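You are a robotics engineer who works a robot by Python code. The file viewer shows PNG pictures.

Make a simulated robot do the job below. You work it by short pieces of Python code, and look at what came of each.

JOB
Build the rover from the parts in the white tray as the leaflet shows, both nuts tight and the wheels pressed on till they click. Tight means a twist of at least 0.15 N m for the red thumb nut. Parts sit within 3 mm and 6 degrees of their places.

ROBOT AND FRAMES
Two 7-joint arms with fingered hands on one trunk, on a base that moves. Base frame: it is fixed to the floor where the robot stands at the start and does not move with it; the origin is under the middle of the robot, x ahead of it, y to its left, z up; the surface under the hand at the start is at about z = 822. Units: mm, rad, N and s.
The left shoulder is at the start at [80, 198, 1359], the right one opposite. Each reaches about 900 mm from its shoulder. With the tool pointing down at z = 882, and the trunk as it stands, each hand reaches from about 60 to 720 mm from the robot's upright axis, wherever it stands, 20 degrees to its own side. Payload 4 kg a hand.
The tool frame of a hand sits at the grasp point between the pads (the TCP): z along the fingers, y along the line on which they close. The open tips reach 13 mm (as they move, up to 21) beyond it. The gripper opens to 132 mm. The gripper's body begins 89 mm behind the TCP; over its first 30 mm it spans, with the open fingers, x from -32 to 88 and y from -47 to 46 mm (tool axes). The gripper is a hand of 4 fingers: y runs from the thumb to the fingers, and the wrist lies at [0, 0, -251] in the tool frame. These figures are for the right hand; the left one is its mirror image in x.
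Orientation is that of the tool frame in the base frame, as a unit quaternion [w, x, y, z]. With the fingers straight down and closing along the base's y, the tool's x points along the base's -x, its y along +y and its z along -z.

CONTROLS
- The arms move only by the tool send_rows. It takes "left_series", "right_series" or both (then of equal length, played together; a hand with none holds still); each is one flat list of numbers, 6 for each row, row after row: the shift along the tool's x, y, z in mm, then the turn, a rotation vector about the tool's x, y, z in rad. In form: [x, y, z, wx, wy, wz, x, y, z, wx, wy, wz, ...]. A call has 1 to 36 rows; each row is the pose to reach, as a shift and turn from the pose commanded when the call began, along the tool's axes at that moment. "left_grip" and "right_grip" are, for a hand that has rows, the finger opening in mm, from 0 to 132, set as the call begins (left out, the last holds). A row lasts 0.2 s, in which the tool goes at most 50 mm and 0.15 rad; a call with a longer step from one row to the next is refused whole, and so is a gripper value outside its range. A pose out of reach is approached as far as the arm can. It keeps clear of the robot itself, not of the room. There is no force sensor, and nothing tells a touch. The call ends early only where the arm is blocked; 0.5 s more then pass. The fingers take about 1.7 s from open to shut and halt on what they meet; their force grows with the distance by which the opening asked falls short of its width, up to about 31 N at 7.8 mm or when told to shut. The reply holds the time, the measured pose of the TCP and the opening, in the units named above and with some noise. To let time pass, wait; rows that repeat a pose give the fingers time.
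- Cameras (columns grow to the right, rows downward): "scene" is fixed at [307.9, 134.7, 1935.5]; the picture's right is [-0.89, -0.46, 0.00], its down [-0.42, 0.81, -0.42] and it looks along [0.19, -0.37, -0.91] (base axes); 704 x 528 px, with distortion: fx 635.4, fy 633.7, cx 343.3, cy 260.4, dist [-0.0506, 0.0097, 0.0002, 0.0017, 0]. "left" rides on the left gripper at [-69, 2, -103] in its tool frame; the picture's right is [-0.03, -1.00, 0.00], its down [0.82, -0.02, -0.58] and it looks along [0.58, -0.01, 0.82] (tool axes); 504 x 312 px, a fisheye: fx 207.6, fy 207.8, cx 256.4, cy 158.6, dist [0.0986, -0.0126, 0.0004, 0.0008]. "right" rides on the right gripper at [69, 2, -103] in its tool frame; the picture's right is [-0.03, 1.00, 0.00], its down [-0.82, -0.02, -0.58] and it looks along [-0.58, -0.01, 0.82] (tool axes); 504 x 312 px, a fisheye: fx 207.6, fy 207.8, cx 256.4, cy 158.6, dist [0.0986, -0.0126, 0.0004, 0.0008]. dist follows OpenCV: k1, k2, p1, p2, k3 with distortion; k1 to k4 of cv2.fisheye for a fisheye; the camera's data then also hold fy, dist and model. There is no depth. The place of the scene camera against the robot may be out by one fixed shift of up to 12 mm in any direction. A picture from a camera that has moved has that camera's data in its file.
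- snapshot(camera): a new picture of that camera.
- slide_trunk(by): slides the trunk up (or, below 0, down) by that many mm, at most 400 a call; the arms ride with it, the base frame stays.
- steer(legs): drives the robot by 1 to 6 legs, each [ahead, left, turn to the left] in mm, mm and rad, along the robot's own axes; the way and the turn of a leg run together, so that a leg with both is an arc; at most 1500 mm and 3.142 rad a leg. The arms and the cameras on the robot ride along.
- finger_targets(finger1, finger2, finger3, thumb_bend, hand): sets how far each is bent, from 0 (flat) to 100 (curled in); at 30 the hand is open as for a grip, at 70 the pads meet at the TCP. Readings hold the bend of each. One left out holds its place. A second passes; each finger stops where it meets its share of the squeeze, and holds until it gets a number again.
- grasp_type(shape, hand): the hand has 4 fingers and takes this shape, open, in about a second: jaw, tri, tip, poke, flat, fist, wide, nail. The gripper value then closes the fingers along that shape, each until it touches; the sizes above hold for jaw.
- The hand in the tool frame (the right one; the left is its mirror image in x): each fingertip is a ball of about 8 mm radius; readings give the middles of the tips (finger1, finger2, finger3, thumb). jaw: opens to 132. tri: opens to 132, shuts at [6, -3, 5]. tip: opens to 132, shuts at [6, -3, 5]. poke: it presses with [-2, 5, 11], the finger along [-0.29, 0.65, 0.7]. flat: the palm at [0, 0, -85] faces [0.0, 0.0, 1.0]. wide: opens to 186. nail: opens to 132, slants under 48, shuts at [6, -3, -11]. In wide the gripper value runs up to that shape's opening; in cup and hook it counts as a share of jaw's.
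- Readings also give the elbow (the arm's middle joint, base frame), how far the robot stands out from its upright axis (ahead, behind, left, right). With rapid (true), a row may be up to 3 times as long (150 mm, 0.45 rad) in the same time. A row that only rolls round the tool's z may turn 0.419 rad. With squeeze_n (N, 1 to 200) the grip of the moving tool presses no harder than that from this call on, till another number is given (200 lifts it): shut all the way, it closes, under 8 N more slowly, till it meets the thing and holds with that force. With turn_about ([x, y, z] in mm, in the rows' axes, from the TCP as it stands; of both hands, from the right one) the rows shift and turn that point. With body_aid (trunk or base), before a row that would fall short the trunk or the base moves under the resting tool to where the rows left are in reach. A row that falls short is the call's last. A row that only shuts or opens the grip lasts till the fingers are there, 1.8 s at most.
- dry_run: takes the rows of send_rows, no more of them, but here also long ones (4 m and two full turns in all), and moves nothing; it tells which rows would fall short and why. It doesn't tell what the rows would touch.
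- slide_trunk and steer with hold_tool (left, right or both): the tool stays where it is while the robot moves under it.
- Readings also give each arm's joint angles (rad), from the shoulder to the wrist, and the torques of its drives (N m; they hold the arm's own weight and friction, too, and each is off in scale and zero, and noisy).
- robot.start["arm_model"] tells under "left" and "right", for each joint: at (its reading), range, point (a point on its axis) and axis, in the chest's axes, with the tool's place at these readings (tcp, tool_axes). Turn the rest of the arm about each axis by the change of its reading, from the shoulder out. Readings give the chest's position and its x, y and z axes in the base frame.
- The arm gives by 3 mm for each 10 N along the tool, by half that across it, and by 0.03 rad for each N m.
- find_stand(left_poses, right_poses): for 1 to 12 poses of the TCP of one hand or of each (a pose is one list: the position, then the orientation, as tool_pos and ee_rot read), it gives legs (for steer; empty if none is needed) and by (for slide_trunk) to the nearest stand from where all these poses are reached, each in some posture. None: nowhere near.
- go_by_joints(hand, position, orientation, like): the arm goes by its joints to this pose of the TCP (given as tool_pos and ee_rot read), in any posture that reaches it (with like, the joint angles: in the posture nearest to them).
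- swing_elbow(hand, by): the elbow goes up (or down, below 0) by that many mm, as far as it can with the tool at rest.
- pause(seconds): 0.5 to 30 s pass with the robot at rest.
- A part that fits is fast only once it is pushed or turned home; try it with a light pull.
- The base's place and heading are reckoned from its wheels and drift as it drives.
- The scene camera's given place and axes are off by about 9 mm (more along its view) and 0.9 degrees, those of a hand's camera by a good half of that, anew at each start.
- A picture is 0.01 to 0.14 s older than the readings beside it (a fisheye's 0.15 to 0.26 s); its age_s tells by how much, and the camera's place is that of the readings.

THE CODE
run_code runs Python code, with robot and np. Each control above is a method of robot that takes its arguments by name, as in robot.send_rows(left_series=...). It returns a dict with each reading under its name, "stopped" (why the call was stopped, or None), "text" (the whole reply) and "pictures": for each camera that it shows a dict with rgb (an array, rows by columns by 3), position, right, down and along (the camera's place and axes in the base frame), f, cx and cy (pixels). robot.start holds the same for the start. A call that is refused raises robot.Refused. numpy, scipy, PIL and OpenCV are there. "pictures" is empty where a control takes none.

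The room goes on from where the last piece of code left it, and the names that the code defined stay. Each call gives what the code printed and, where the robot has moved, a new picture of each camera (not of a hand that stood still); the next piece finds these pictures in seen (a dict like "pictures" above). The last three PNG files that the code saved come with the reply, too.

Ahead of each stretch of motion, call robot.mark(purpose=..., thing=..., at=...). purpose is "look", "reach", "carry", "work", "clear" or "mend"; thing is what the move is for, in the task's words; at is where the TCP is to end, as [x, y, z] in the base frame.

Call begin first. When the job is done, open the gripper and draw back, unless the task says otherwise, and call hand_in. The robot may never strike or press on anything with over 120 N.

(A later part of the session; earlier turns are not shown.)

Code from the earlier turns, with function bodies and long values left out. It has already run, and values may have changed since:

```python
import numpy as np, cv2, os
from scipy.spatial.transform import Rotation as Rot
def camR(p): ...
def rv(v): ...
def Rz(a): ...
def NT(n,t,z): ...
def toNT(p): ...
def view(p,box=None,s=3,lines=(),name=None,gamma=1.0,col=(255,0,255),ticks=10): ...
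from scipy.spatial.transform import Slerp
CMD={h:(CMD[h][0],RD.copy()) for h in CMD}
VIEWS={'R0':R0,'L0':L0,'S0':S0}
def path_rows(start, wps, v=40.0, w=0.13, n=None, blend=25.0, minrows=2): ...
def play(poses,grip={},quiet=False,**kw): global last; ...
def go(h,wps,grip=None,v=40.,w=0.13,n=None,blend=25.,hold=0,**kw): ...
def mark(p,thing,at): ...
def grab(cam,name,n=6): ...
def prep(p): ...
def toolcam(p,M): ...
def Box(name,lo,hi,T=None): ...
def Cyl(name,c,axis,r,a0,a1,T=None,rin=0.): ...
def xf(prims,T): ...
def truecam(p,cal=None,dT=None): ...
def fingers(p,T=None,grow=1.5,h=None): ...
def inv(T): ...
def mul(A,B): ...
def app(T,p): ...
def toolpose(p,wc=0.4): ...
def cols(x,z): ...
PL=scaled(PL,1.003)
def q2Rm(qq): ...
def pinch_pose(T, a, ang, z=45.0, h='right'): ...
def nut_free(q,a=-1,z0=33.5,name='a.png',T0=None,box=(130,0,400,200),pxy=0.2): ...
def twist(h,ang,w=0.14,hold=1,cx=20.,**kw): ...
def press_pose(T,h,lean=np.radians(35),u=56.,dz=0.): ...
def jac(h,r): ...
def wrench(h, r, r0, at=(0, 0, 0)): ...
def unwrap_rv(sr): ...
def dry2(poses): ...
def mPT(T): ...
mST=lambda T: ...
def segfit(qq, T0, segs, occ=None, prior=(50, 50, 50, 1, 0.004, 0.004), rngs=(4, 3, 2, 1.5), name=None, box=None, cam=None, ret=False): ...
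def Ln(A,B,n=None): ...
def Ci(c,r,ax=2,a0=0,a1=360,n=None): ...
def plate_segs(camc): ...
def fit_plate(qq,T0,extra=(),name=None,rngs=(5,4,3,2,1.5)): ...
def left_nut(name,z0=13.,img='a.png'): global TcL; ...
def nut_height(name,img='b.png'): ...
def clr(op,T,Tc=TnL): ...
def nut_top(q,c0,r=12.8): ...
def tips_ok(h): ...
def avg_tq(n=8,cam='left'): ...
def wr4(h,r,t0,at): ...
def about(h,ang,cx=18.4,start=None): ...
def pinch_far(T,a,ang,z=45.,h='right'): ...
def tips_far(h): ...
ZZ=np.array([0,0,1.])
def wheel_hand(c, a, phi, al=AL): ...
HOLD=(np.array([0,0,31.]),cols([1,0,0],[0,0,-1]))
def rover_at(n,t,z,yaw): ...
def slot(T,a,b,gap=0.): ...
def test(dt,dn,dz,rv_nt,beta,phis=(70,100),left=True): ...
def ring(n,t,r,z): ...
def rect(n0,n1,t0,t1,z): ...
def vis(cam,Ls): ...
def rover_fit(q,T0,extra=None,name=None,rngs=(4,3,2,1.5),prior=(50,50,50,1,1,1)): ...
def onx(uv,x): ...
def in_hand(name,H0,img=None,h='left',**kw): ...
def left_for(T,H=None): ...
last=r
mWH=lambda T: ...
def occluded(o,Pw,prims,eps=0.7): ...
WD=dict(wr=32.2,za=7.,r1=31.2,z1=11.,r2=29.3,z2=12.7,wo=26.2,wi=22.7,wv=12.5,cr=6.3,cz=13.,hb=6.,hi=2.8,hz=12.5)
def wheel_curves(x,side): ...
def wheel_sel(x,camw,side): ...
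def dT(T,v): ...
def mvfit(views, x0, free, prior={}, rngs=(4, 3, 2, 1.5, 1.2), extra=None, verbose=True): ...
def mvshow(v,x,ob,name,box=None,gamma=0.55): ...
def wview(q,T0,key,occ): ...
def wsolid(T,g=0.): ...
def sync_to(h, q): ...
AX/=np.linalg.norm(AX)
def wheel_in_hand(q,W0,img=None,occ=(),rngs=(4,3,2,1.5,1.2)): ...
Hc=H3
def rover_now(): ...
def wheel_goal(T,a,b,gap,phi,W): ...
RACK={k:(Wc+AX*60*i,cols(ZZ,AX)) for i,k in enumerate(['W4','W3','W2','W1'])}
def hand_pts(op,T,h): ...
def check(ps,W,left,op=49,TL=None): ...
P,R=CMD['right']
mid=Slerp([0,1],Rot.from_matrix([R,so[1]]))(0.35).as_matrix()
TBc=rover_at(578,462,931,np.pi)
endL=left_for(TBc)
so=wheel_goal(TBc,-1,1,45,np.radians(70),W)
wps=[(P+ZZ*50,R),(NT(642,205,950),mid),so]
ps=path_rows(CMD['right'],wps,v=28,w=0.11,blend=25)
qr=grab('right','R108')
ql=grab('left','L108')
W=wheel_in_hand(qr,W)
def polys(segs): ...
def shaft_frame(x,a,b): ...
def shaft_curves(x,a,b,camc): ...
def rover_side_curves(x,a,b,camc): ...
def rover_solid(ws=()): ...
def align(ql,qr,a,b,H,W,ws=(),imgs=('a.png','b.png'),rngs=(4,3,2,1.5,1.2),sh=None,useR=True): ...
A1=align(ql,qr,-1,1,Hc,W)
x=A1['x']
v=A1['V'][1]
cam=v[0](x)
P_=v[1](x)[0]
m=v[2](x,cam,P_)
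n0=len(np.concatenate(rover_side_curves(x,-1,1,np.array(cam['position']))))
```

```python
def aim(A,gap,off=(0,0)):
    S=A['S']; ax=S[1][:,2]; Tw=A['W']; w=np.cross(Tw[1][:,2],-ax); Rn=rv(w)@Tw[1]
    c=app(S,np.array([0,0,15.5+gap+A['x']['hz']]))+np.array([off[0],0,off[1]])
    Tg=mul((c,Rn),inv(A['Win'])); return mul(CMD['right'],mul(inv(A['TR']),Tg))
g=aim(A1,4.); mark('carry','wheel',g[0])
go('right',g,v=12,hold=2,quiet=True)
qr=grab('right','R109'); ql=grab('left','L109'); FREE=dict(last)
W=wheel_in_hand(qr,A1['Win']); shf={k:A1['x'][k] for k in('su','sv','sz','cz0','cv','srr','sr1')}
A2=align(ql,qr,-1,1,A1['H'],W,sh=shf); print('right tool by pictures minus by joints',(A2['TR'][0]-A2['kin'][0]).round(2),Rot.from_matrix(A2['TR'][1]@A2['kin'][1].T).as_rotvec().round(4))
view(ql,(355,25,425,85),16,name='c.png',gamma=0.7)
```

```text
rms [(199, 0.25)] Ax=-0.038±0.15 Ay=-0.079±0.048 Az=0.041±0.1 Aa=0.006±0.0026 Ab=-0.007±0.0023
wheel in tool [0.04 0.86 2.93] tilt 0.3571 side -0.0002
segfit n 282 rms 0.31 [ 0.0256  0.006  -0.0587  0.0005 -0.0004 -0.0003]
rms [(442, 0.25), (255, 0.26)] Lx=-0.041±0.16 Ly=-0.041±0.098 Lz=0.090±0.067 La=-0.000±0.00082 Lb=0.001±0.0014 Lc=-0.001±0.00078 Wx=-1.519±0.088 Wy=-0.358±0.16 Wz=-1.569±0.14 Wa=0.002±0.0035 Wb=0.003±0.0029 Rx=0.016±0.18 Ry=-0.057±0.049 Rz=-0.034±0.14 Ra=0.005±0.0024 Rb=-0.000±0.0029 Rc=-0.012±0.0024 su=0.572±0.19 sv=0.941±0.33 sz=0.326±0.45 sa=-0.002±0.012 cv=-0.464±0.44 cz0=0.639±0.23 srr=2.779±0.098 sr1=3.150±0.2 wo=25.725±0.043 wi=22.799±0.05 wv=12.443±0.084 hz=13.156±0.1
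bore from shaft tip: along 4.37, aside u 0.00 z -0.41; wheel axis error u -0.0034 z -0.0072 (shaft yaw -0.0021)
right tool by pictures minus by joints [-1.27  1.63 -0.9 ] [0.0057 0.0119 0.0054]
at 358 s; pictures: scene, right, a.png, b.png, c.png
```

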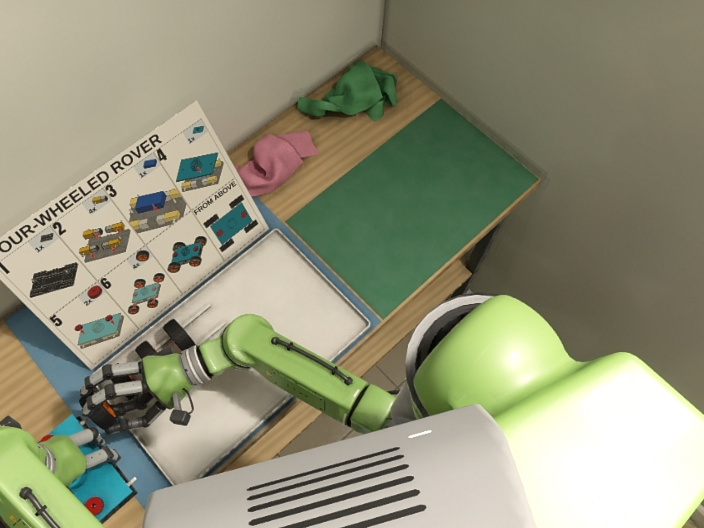

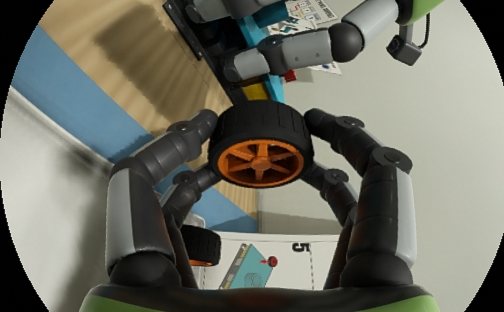

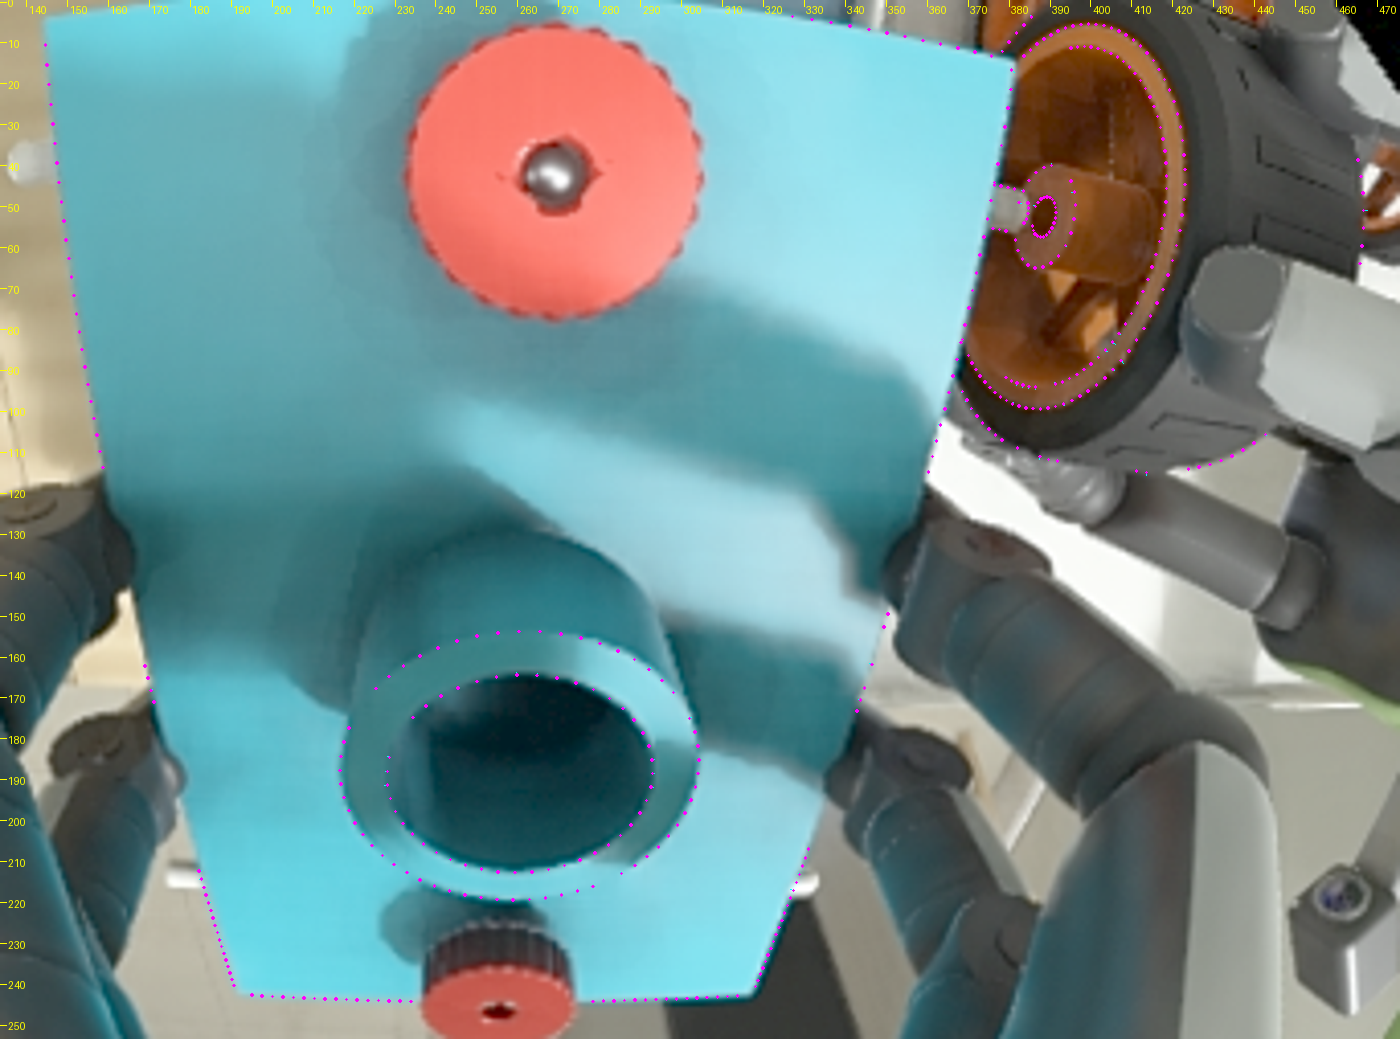

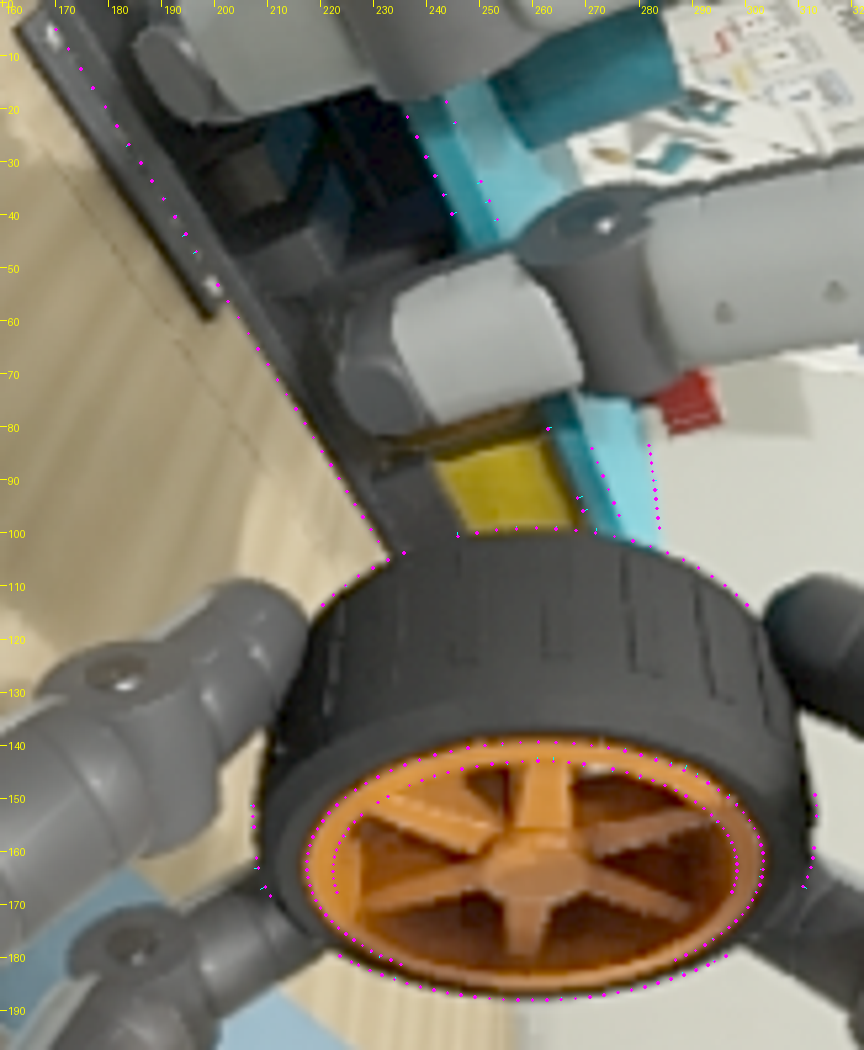

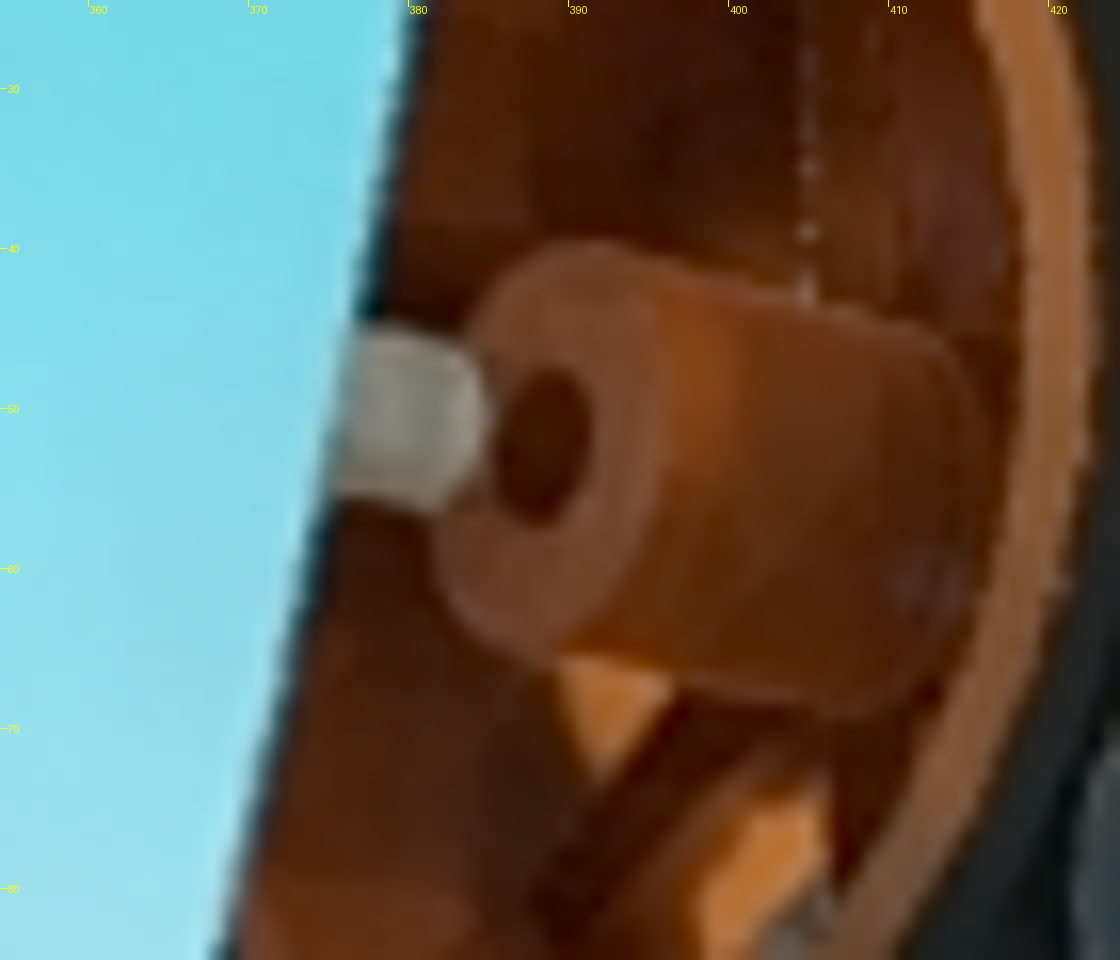

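```python
def seat(name,A,a,b,img='c.png',ws=(),depth=None):
    # wheel against the rover, from the left camera alone
    q=grab('left',name); Tt=toolpose(q); Tch=rover_fit(q,mul(Tt,A['H']),rngs=(6,4,3,2,1.5)); S=A['S']
    W0=A['W'] if depth is None else (app(S,np.array([0,0,15.5-depth+A['x']['hz']])),A['W'][1])
    TR=(np.array(last['right_tool_pos']),q2Rm(last['right_ee_rot']))
    v,TT=wview(q,mul(Tch,W0),'A',xf(rover_solid(ws),Tch)+fingers(q,grow=0.7)+fingers(q,T=TR,grow=2.5,h='right'))
    x0=dict(A['x']); x0.update({'A'+c:0. for c in'xyzab'}); pr=dict(Aa=(0,0.05),Ab=(0,0.05),Ax=(0,1.),Ay=(0,1.))
    x,obs=mvfit([v],x0,['A'+c for c in'xyzab'],pr,rngs=(8,6,4,3,2,1.5,1.2),verbose=False); Tw=mul(inv(Tch),TT(x))
    bore=app(Tw,np.array([0,0,x['hz']])); d=bore-app(S,np.array([0,0,15.5])); ax=S[1][:,2]; H=mul(inv(Tt),Tch)
    print('   depth %.2f (hub face at |v|=%.2f) aside u %.2f z %.2f axis err u %.3f z %.3f n %d | rover in hand'%(-d@ax,abs(bore[1]),d[0],d[2],Tw[1][0,2],Tw[1][2,2],len(obs[0][0])),inv(H)[0].round(1),Rot.from_matrix(HOLD[1]@H[1]).as_rotvec().round(3))
    if img: mvshow(v,x,obs[0],img)
    return dict(A,H=H,W=Tw,depth=-d@ax)
def forces():
    fr=wrench('right',last,FREE,at=(0,0,5)); fl=wrench('left',last,FREE,at=CONT); print('t %.1f'%last['time'],last['stopped'],'force right',fr,'left',fl); return fr,fl
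CONT=app(A2['H'],app(A2['S'],np.array([0,0,10.]))); print(CONT)
g=aim(A2,-5.,off=(0,-0.1)); mark('work','wheel',g[0])
g0=aim(A2,2.,off=(0,-0.1)); P,R=g
play({'right':[g0,g0]+[(g0[0]+(P-g0[0])*f,R) for f in(0.25,0.5,0.75,1,1)]},quiet=True); forces()
B=seat('L110',A2,-1,1,depth=4.)
```

```text
[-62.10454629 -55.16815924  10.28812106]
t 360.3 None force right [ 0.2  0.3 -0. ] left [-0.   0.5  0.7]
segfit n 284 rms 0.32 [-0.0076 -0.0428 -0.1082  0.003  -0.0012 -0.003 ]
   depth 4.68 (hub face at |v|=59.16) aside u 0.19 z 1.08 axis err u -0.010 z -0.006 n 137 | rover in hand [ 1.   3.3 23. ] [-0.024 -0.027 -0.002]
at 360 s; pictures: scene, right, c.png
```

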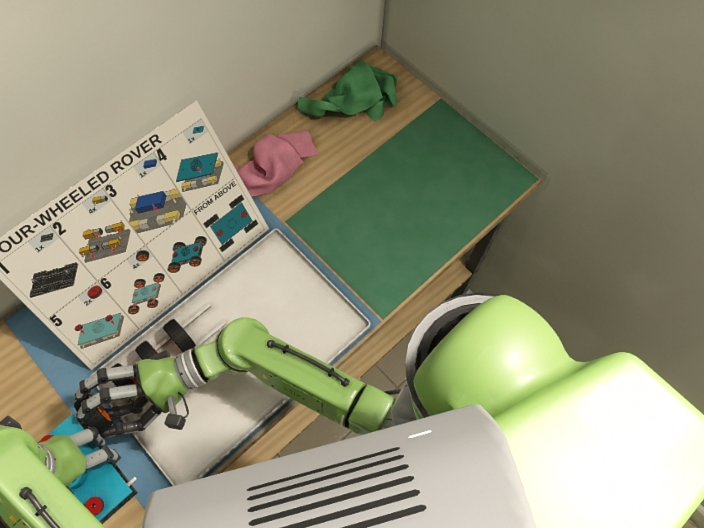

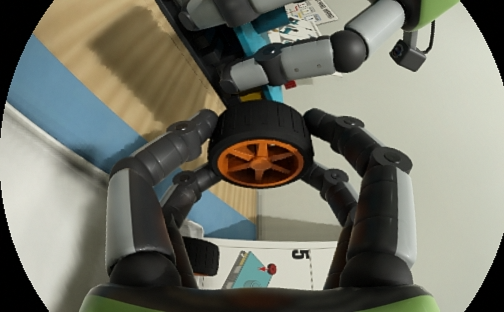

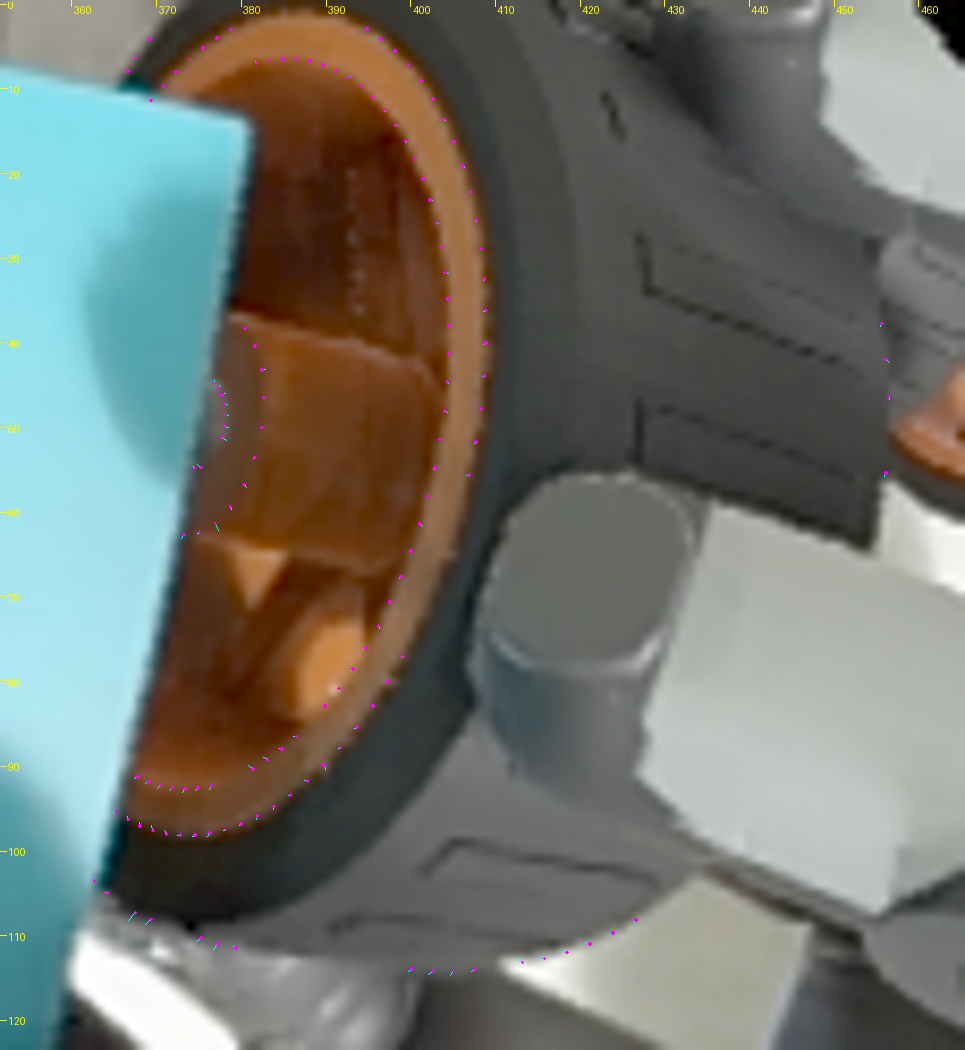

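```python
AXW=CMD['right'][1]@A2['TR'][1].T@(-A2['S'][1][:,2]); print(toNT(AXW))
base_R=CMD['right']; base_L=CMD['left']
def push_to(d,n=2,hold=1,yaw=0.):
    P,R=CMD['right']; P1=base_R[0]+AXW*d; mv={'right':[(P+(P1-P)*(i+1)/n,R) for i in range(n)]+[(P1,R)]*hold}
    if yaw is not None and (yaw!=0 or not np.allclose(CMD['left'][1],base_L[1])): mv['left']=[(base_L[0],Rz(yaw)@base_L[1])]
    play(mv,quiet=True); print('push %.1f'%d,end=' '); return forces()
for d in(3.,6.):
    fr,fl=push_to(d); B=seat('L111',B,-1,1)
    if fr[1]>12: break
```

```text
[0.00142135 0.999952   0.00969446]
push 3.0 t 361.4 None force right [ 0.3  0.5 -0.1] left [ 1.6  0.3 -1. ]
segfit n 286 rms 0.31 [ 0.002  -0.0064  0.006  -0.0003  0.0003 -0.0002]
   depth 7.61 (hub face at |v|=56.23) aside u 0.41 z 0.86 axis err u -0.014 z -0.002 n 110 | rover in hand [ 1.   3.3 22.9] [-0.024 -0.027 -0.002]
push 6.0 t 362.5 None force right [-0.5  1.9 -0. ] left [ 0.5 -1.   0.5]
segfit n 287 rms 0.33 [ 0.0286 -0.0866  0.0133  0.0008 -0.0005  0.    ]
   depth 8.99 (hub face at |v|=54.85) aside u 0.30 z 1.00 axis err u -0.011 z -0.007 n 96 | rover in hand [ 0.9  3.4 22.9] [-0.025 -0.027 -0.001]
at 363 s; pictures: scene, right, c.png
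```

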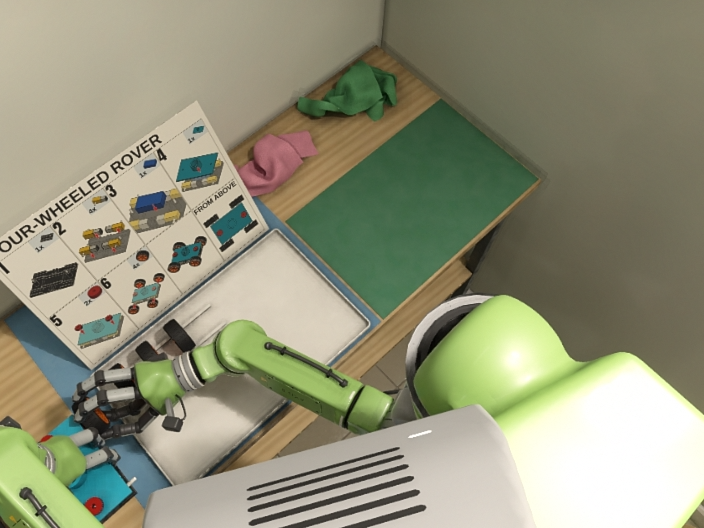

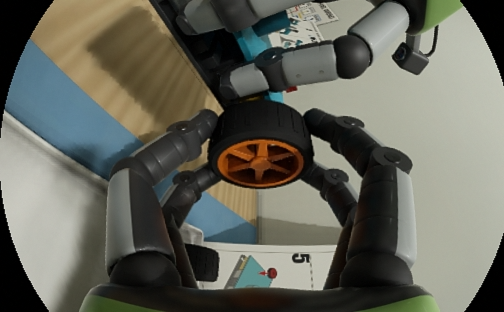

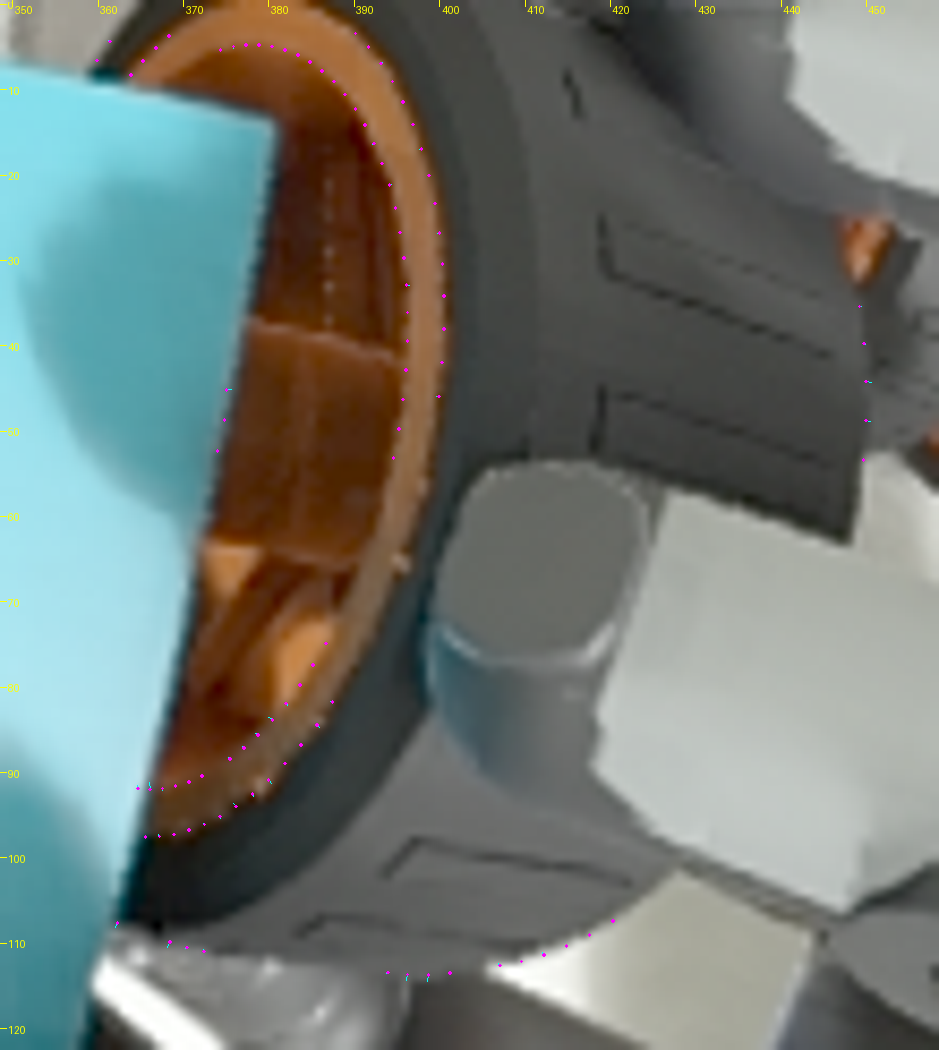

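```python
for d in(10.,14.):
    fr,fl=push_to(d); print('   q7 torque left',last['left_joint torques'][6],'free',FREE['left_joint torques'][6]); B=seat('L112',B,-1,1); Wn=wheel_in_hand(grab('right','R112'),W)
    if fr[1]>18: break
```

```text
push 10.0 t 363.6 None force right [-0.9  5.9 -0.2] left [ 3.3 -4.9 -1.3]
   q7 torque left 0.27 free 0.36
segfit n 285 rms 0.31 [ 0.035  -0.3601 -0.0033  0.0016 -0.0016  0.    ]
   depth 9.99 (hub face at |v|=53.85) aside u 0.07 z 0.85 axis err u -0.009 z -0.011 n 95 | rover in hand [ 0.9  3.7 22.9] [-0.026 -0.027  0.   ]
rms [(201, 0.12)] Ax=0.016±0.16 Ay=-0.075±0.05 Az=-0.316±0.11 Aa=-0.002±0.0026 Ab=0.000±0.0023
wheel in tool [-0.06  0.79  2.63] tilt 0.3575 side 0.0014
push 14.0 t 364.7 None force right [-1.1  9.8 -0.2] left [ 3.5 -7.7 -0.1]
   q7 torque left 0.16 free 0.36
segfit n 287 rms 0.32 [-0.1373 -0.9347  0.1577  0.0043 -0.001   0.005 ]
   depth 10.24 (hub face at |v|=53.60) aside u 0.14 z 1.10 axis err u -0.013 z -0.010 n 78 | rover in hand [ 0.9  4.6 22.8] [-0.027 -0.022  0.005]
rms [(197, 0.15)] Ax=-0.170±0.16 Ay=-0.055±0.049 Az=-0.396±0.11 Aa=-0.002±0.0026 Ab=0.007±0.0023
wheel in tool [-0.26  0.81  2.62] tilt 0.3642 side 0.0022
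at 365 s; pictures: scene, right, c.png
```

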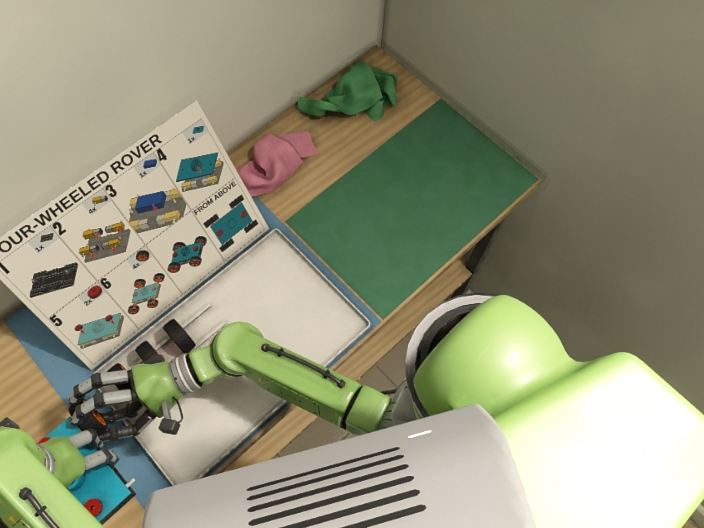

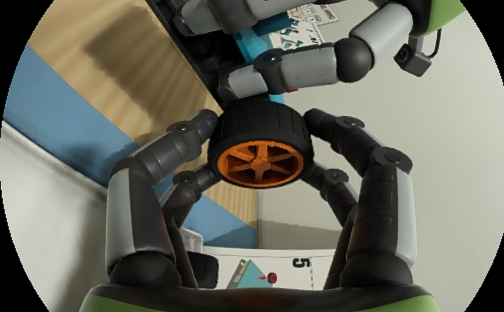

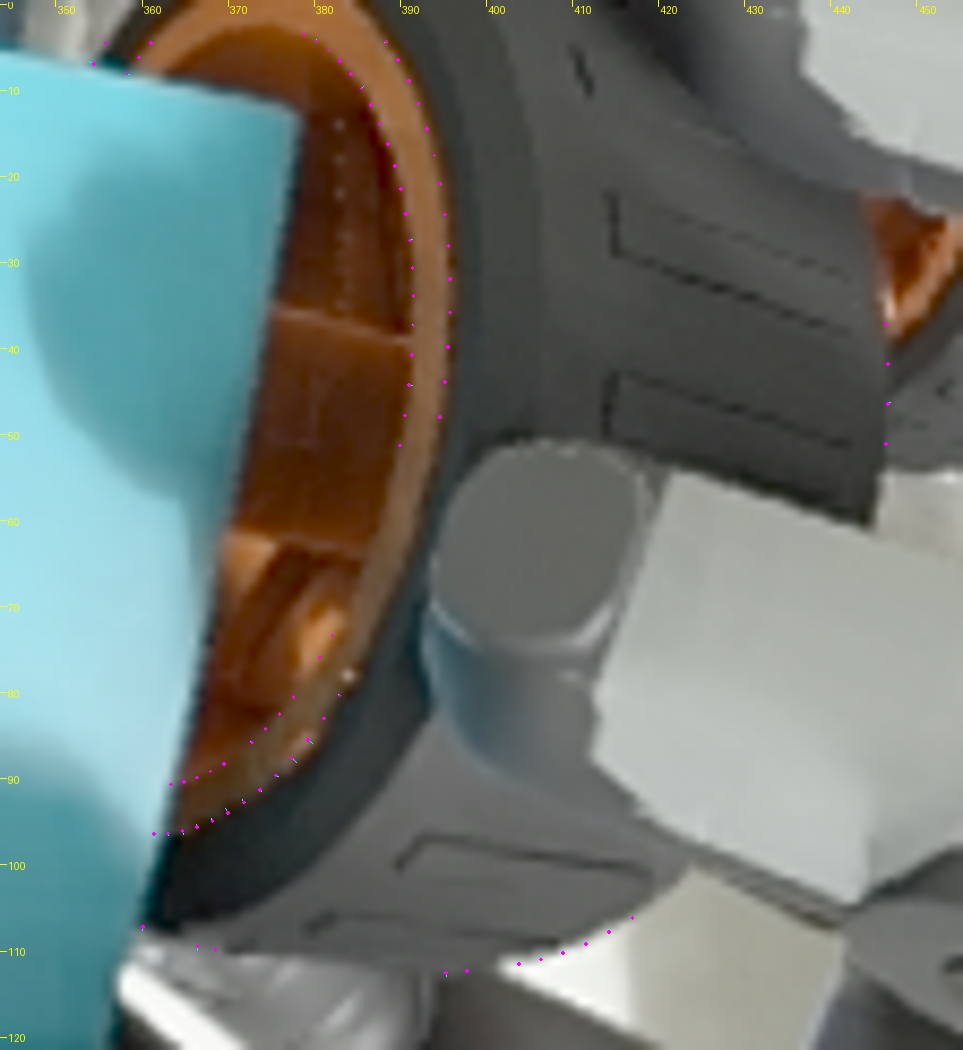

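```python
for d,yw in((18.,-0.035),(23.,-0.055)):
    fr,fl=push_to(d,n=2,yaw=yw); print('   q7 torque left',last['left_joint torques'][6]); d0=B['depth']; B=seat('L113',B,-1,1); Wn=wheel_in_hand(grab('right','R113'),W)
    if fr[1]>24 or B['depth']-d0>0.8: break
```

```text
push 18.0 t 365.8 None force right [ 0.1 14.5 -0.8] left [  2.  -12.3   0.4]
   q7 torque left -0.29
segfit n 286 rms 0.32 [-0.2988 -1.251   0.0836  0.0088 -0.0036  0.0056]
   depth 10.19 (hub face at |v|=53.65) aside u 0.07 z 1.23 axis err u -0.008 z -0.022 n 83 | rover in hand [ 1.2  5.7 22.7] [-0.031 -0.016  0.013]
rms [(197, 0.26)] Ax=0.045±0.17 Ay=-0.211±0.049 Az=-0.736±0.11 Aa=-0.005±0.0026 Ab=-0.003±0.0024
wheel in tool [-0.18  0.65  2.22] tilt 0.3536 side 0.0052
push 23.0 t 366.9 None force right [-1.4 19.1 -0.9] left [  1.6 -16.9   1.8]
   q7 torque left -0.5
segfit n 281 rms 0.34 [-0.3039 -1.9766  0.2114  0.0072 -0.0037  0.0041]
   depth 10.23 (hub face at |v|=53.61) aside u 0.09 z 1.32 axis err u -0.011 z -0.026 n 78 | rover in hand [ 1.4  7.6 22.6] [-0.035 -0.012  0.02 ]
rms [(197, 0.24)] Ax=0.127±0.16 Ay=-0.266±0.049 Az=-1.044±0.11 Aa=-0.006±0.0025 Ab=-0.009±0.0023
wheel in tool [-0.21  0.6   1.91] tilt 0.3481 side 0.0060
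at 367 s; pictures: scene, right, left, c.png
```

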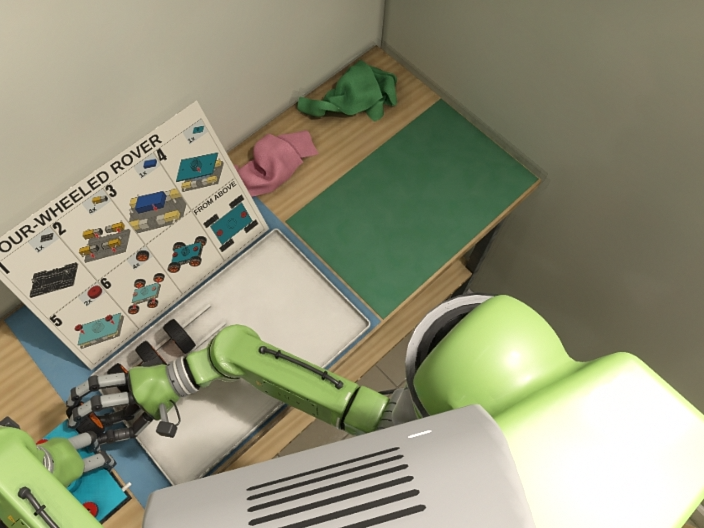

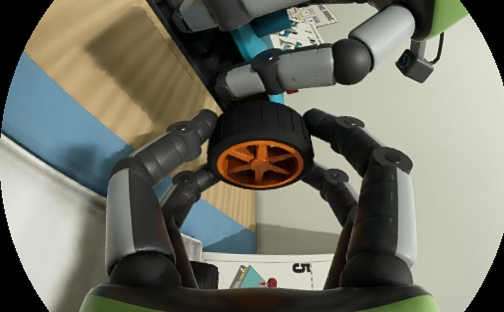

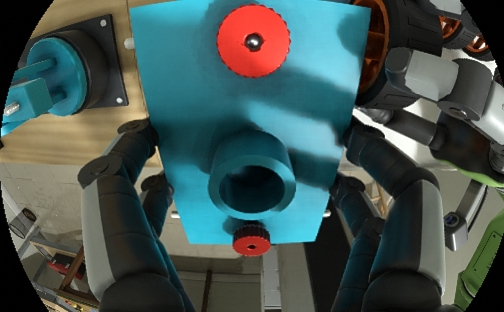

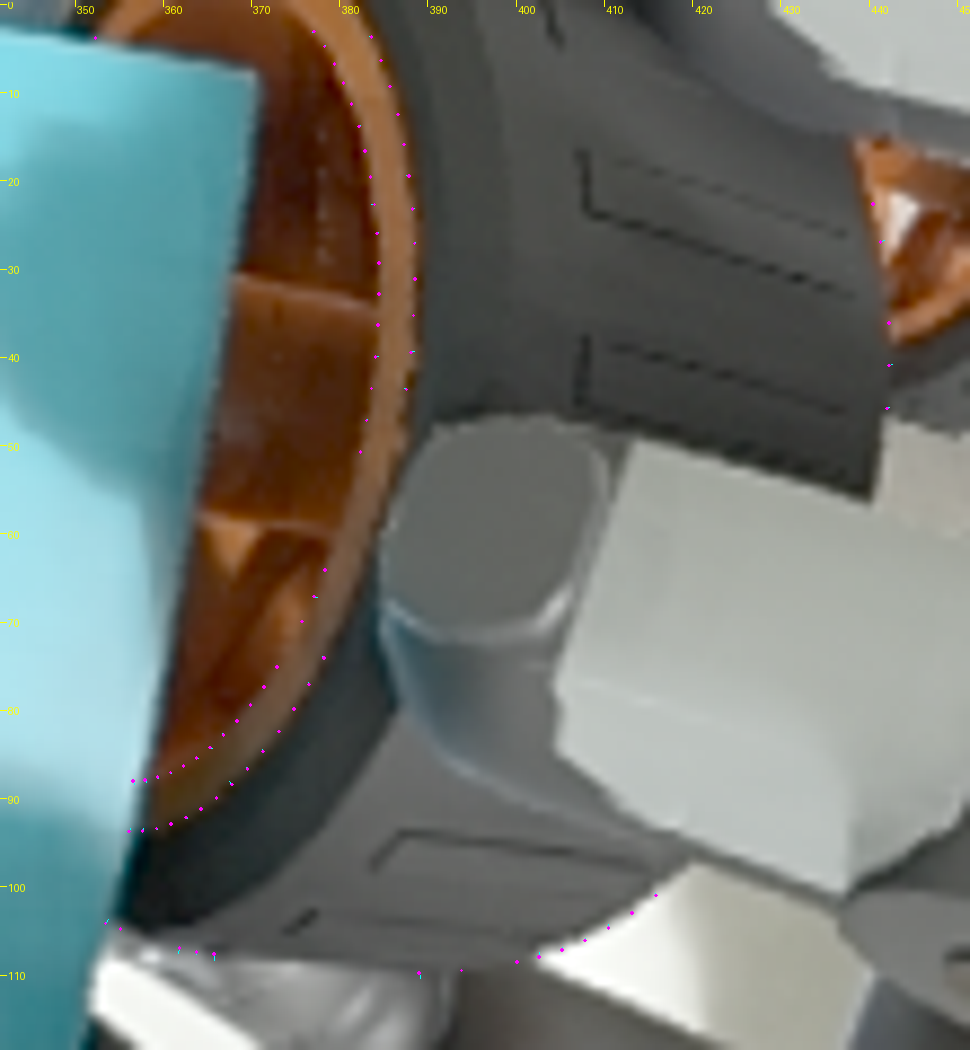

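```python
fr,fl=push_to(6.,n=4,yaw=0.); B=seat('L114',B,-1,1,img=None)
d=6.-max(0,fr[1])*0.8-4.
fr,fl=push_to(d,n=2,yaw=0.); B=seat('L115',B,-1,1); Wn=wheel_in_hand(grab('right','R115'),W)
```

```text
push 6.0 t 368.1 None force right [-0.2  0.7 -1.5] left [0.6 1.  0.9]
segfit n 286 rms 0.30 [ 0.435   2.0937 -0.0843 -0.0186  0.0108 -0.0057]
   depth 9.73 (hub face at |v|=54.11) aside u 0.06 z 0.89 axis err u -0.009 z 0.000 n 92 | rover in hand [ 1.   5.8 22.6] [-0.024 -0.018  0.002]
push 1.4 t 369.0 None force right [-0.8 -6.  -1.3] left [-1.4  5.8  3.2]
segfit n 282 rms 0.30 [ 0.0552  1.062  -0.0672 -0.0033  0.0035 -0.0028]
   depth 9.42 (hub face at |v|=54.42) aside u 0.08 z 0.68 axis err u -0.007 z 0.006 n 104 | rover in hand [ 1.   4.8 22.6] [-0.02  -0.021 -0.001]
rms [(197, 0.24)] Ax=0.181±0.15 Ay=-0.172±0.048 Az=-0.001±0.1 Aa=-0.006±0.0026 Ab=-0.018±0.0024
wheel in tool [0.21 0.69 2.87] tilt 0.3388 side 0.0057
at 369 s; pictures: scene, right, left, c.png
```

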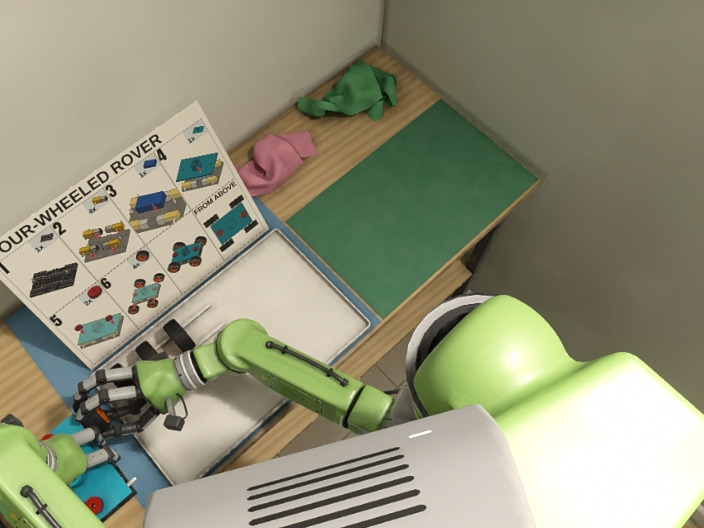

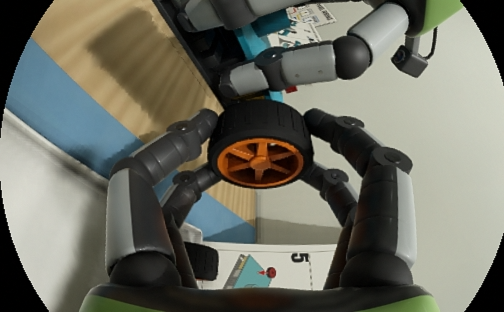

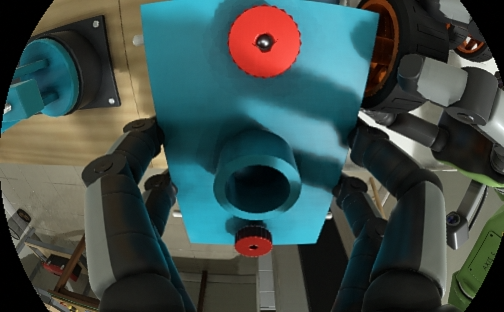

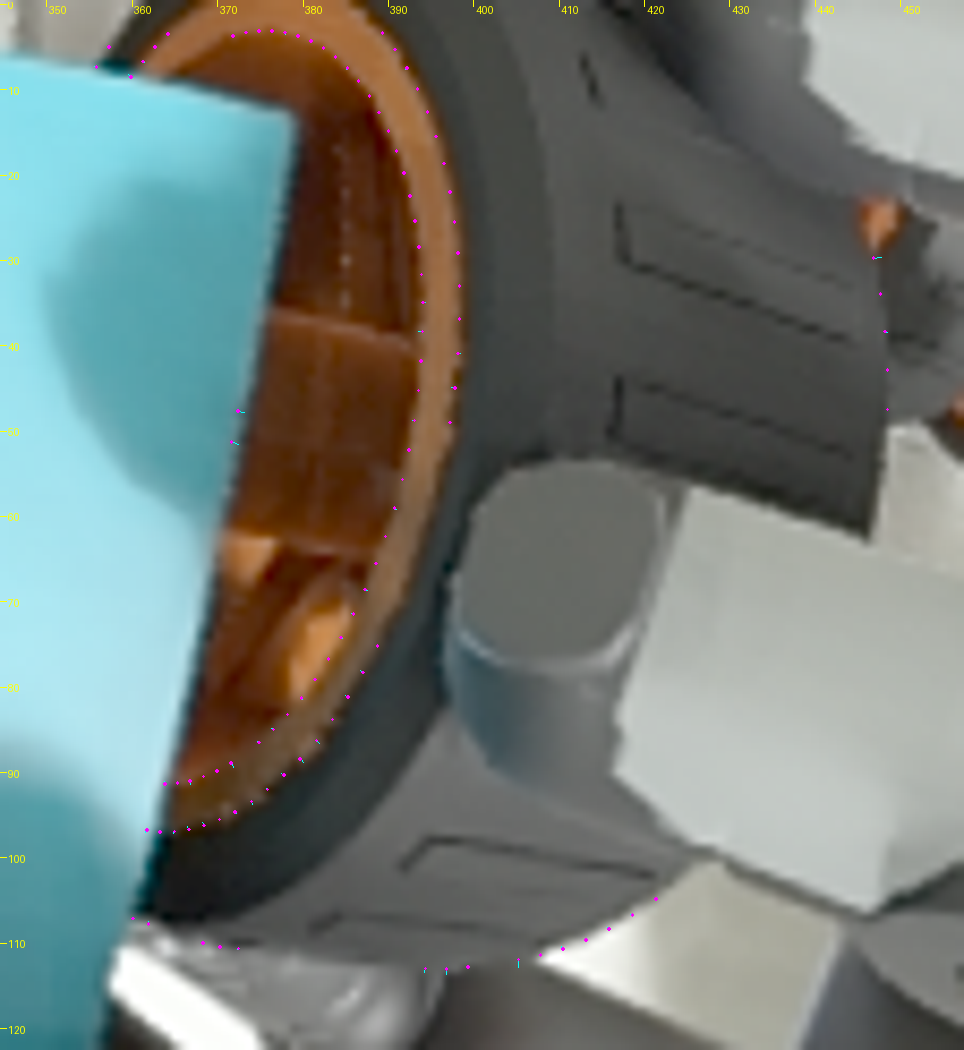

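```python
Hc=B['H']
def release_and_fetch(key,left,neutral=5.):
    P,R=CMD['right']; P0=base_R[0]+AXW*neutral
    mark('clear','wheel',P0-AXW*45)
    pk=wheel_hand(RACK[key][0]-ZZ*0.3+AX*0.6,AX,0.); pre=(pk[0]-AX*36+ZZ*12,pk[1]); mid=Slerp([0,1],Rot.from_matrix([R,pk[1]]))(0.75).as_matrix()
    back=(P0-AXW*42+ZZ*2,R); tm=toNT(pre[0])[1]
    wps=[back,(NT(650,tm+8,938),mid),pre,(pk[0]-AX*14+ZZ*1.5,pk[1]),pk]
    ps=path_rows((P0,R),wps,v=28,w=0.11,blend=18); check(ps,None,left,op=63)
    return P0,R,ps,pk
P0,R,ps,pk=release_and_fetch('W3',['W3','W2','W1'])
dry2({'right':ps});
```

```text
rack [28, 24, 23, 24, 29, 28, 30, 35, 35, 37, 38, 30, 20, 16, 5, 2, 2]
left hand [23, 31, 48, 63, 80, 97, 115, 132, 150, 168, 186, 198, 206, 214, 210, 196, 190]
lowest [887, 888, 888, 889, 890, 891, 892, 894, 896, 897, 899, 891, 873, 855, 841, 835, 834]
every row is in reach
at 369 s; pictures: scene
```

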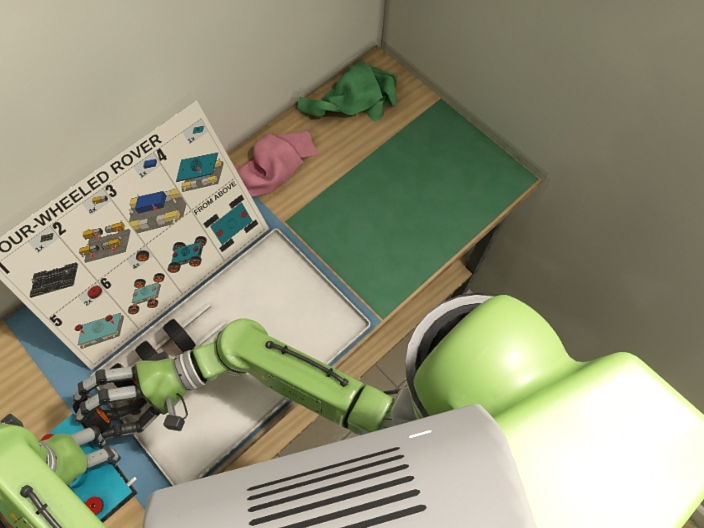

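```python
def release_and_fetch(key,left,neutral=5.,leftrows=None):
    P,R=CMD['right']; P0=base_R[0]+AXW*neutral
    pk=wheel_hand(RACK[key][0],AX,0.); pre=(pk[0]-AX*36+ZZ*10,pk[1]); mid=Slerp([0,1],Rot.from_matrix([R,pk[1]]))(0.75).as_matrix()
    back=(P0-AXW*42+ZZ*2,R); tm=toNT(pre[0])[1]
    ps=path_rows((P0,R),[back,(NT(650,tm+8,938),mid),pre],v=28,w=0.11,blend=18); check(ps,None,left,op=63)
    mark('clear','wheel',back[0]); play({'right':[(P0,R)]*3+ps[:3]},{'right':63},quiet=True) if False else None
    return [(P0,R)]*3+ps+[ps[-1]],pre
def take(key,name,left):
    q=grab('right',name); Tt=toolpose(q); sync_to('right',q)
    Wp=wheel_in_hand(q,mul(inv(Tt),RACK[key]),img='a.png',rngs=(6,4,3,2,1.5,1.2)); Tw=mul(Tt,Wp); print('wheel at',toNT(Tw[0]).round(1),toNT(Tw[1][:,2]).round(3))
    ax=Tw[1][:,2]*[1,1,0]; ax/=np.linalg.norm(ax)
    if np.linalg.norm(Tw[0]-RACK[key][0])>5: print('unexpected'); return None
    pk=wheel_hand(Tw[0]+ax*0.3-ZZ*0.5,ax,0.); mark('reach','wheel',pk[0])
    go('right',[(pk[0]-ax*14+ZZ*1.5,pk[1]),pk],v=14,blend=8,hold=0,quiet=True)
    play({'right':[CMD['right']]*5},{'right':0},quiet=True,squeeze_n=200)
    q=grab('right',name+'g'); print(last['right_fingertips'],last['right_opening']); return wheel_in_hand(q,(np.array([0.3,0.8,2.8]),rv([0,0.39,0])),'b.png')
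rows,pre=release_and_fetch('W3',['W3','W2','W1'])
mark('reach','wheel',pre[0])
play({'right':rows},{'right':63})
Hc=in_hand('L116',Hc); view(VIEWS['L116'],(330,0,480,130),8,name='c.png',gamma=0.6)
if not last['stopped']: W=take('W3','R116',['W2','W1'])
```

```text
rack [28, 24, 23, 24, 28, 28, 30, 35, 35, 38, 36, 24, 20, 14, 13]
left hand [23, 32, 49, 65, 83, 101, 120, 138, 156, 175, 192, 202, 211, 218, 220]
lowest [887, 888, 889, 889, 890, 891, 893, 895, 896, 898, 898, 883, 863, 849, 844]
right NT [682.7 170.9 870.1] err [ 0.1 -1.6 -0.8] rot [-0.001  0.005  0.002] open 63.4 q [ 0.25 -0.01  0.96  0.35  1.75 -2.05  0.34]
t 373.2 stopped None chest z 1335.9
segfit n 287 rms 0.35 [-0.2336 -0.1738  0.0566  0.0046 -0.0009  0.0078]
tool in chassis [ 1.09  4.96 22.59] tilt [-0.0213 -0.0129  0.0032] world [577.9 462.7 930.3] [-0.004  0.002  1.   ]
tips in chassis [[-18.1, -49.1, 15.6], [18.5, -48.0, 16.4], [18.3, 48.3, 16.9], [-17.7, 53.5, 18.1]]
rms [(224, 0.24)] Ax=-0.237±0.18 Ay=-0.028±0.049 Az=-0.729±0.14 Aa=-0.002±0.0031 Ab=-0.003±0.0029
wheel in tool [ 7.35  0.63 41.79] tilt 0.4535 side 0.0044
wheel at [682.9 212.3 858.5] [ 0.011  1.    -0.003]
[[18.4, 33.3, 4.8], [-18.1, 31.9, 4.4], [-18.1, -32.3, 3.0], [18.5, -33.4, 4.0]] 50.9
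rms [(206, 0.25)] Ax=0.964±0.14 Ay=-0.694±0.046 Az=0.322±0.092 Aa=-0.003±0.0026 Ab=-0.011±0.0023
wheel in tool [1.31 0.11 2.73] tilt 0.3788 side 0.0034
at 377 s; pictures: scene, right, c.png, a.png, b.png
```

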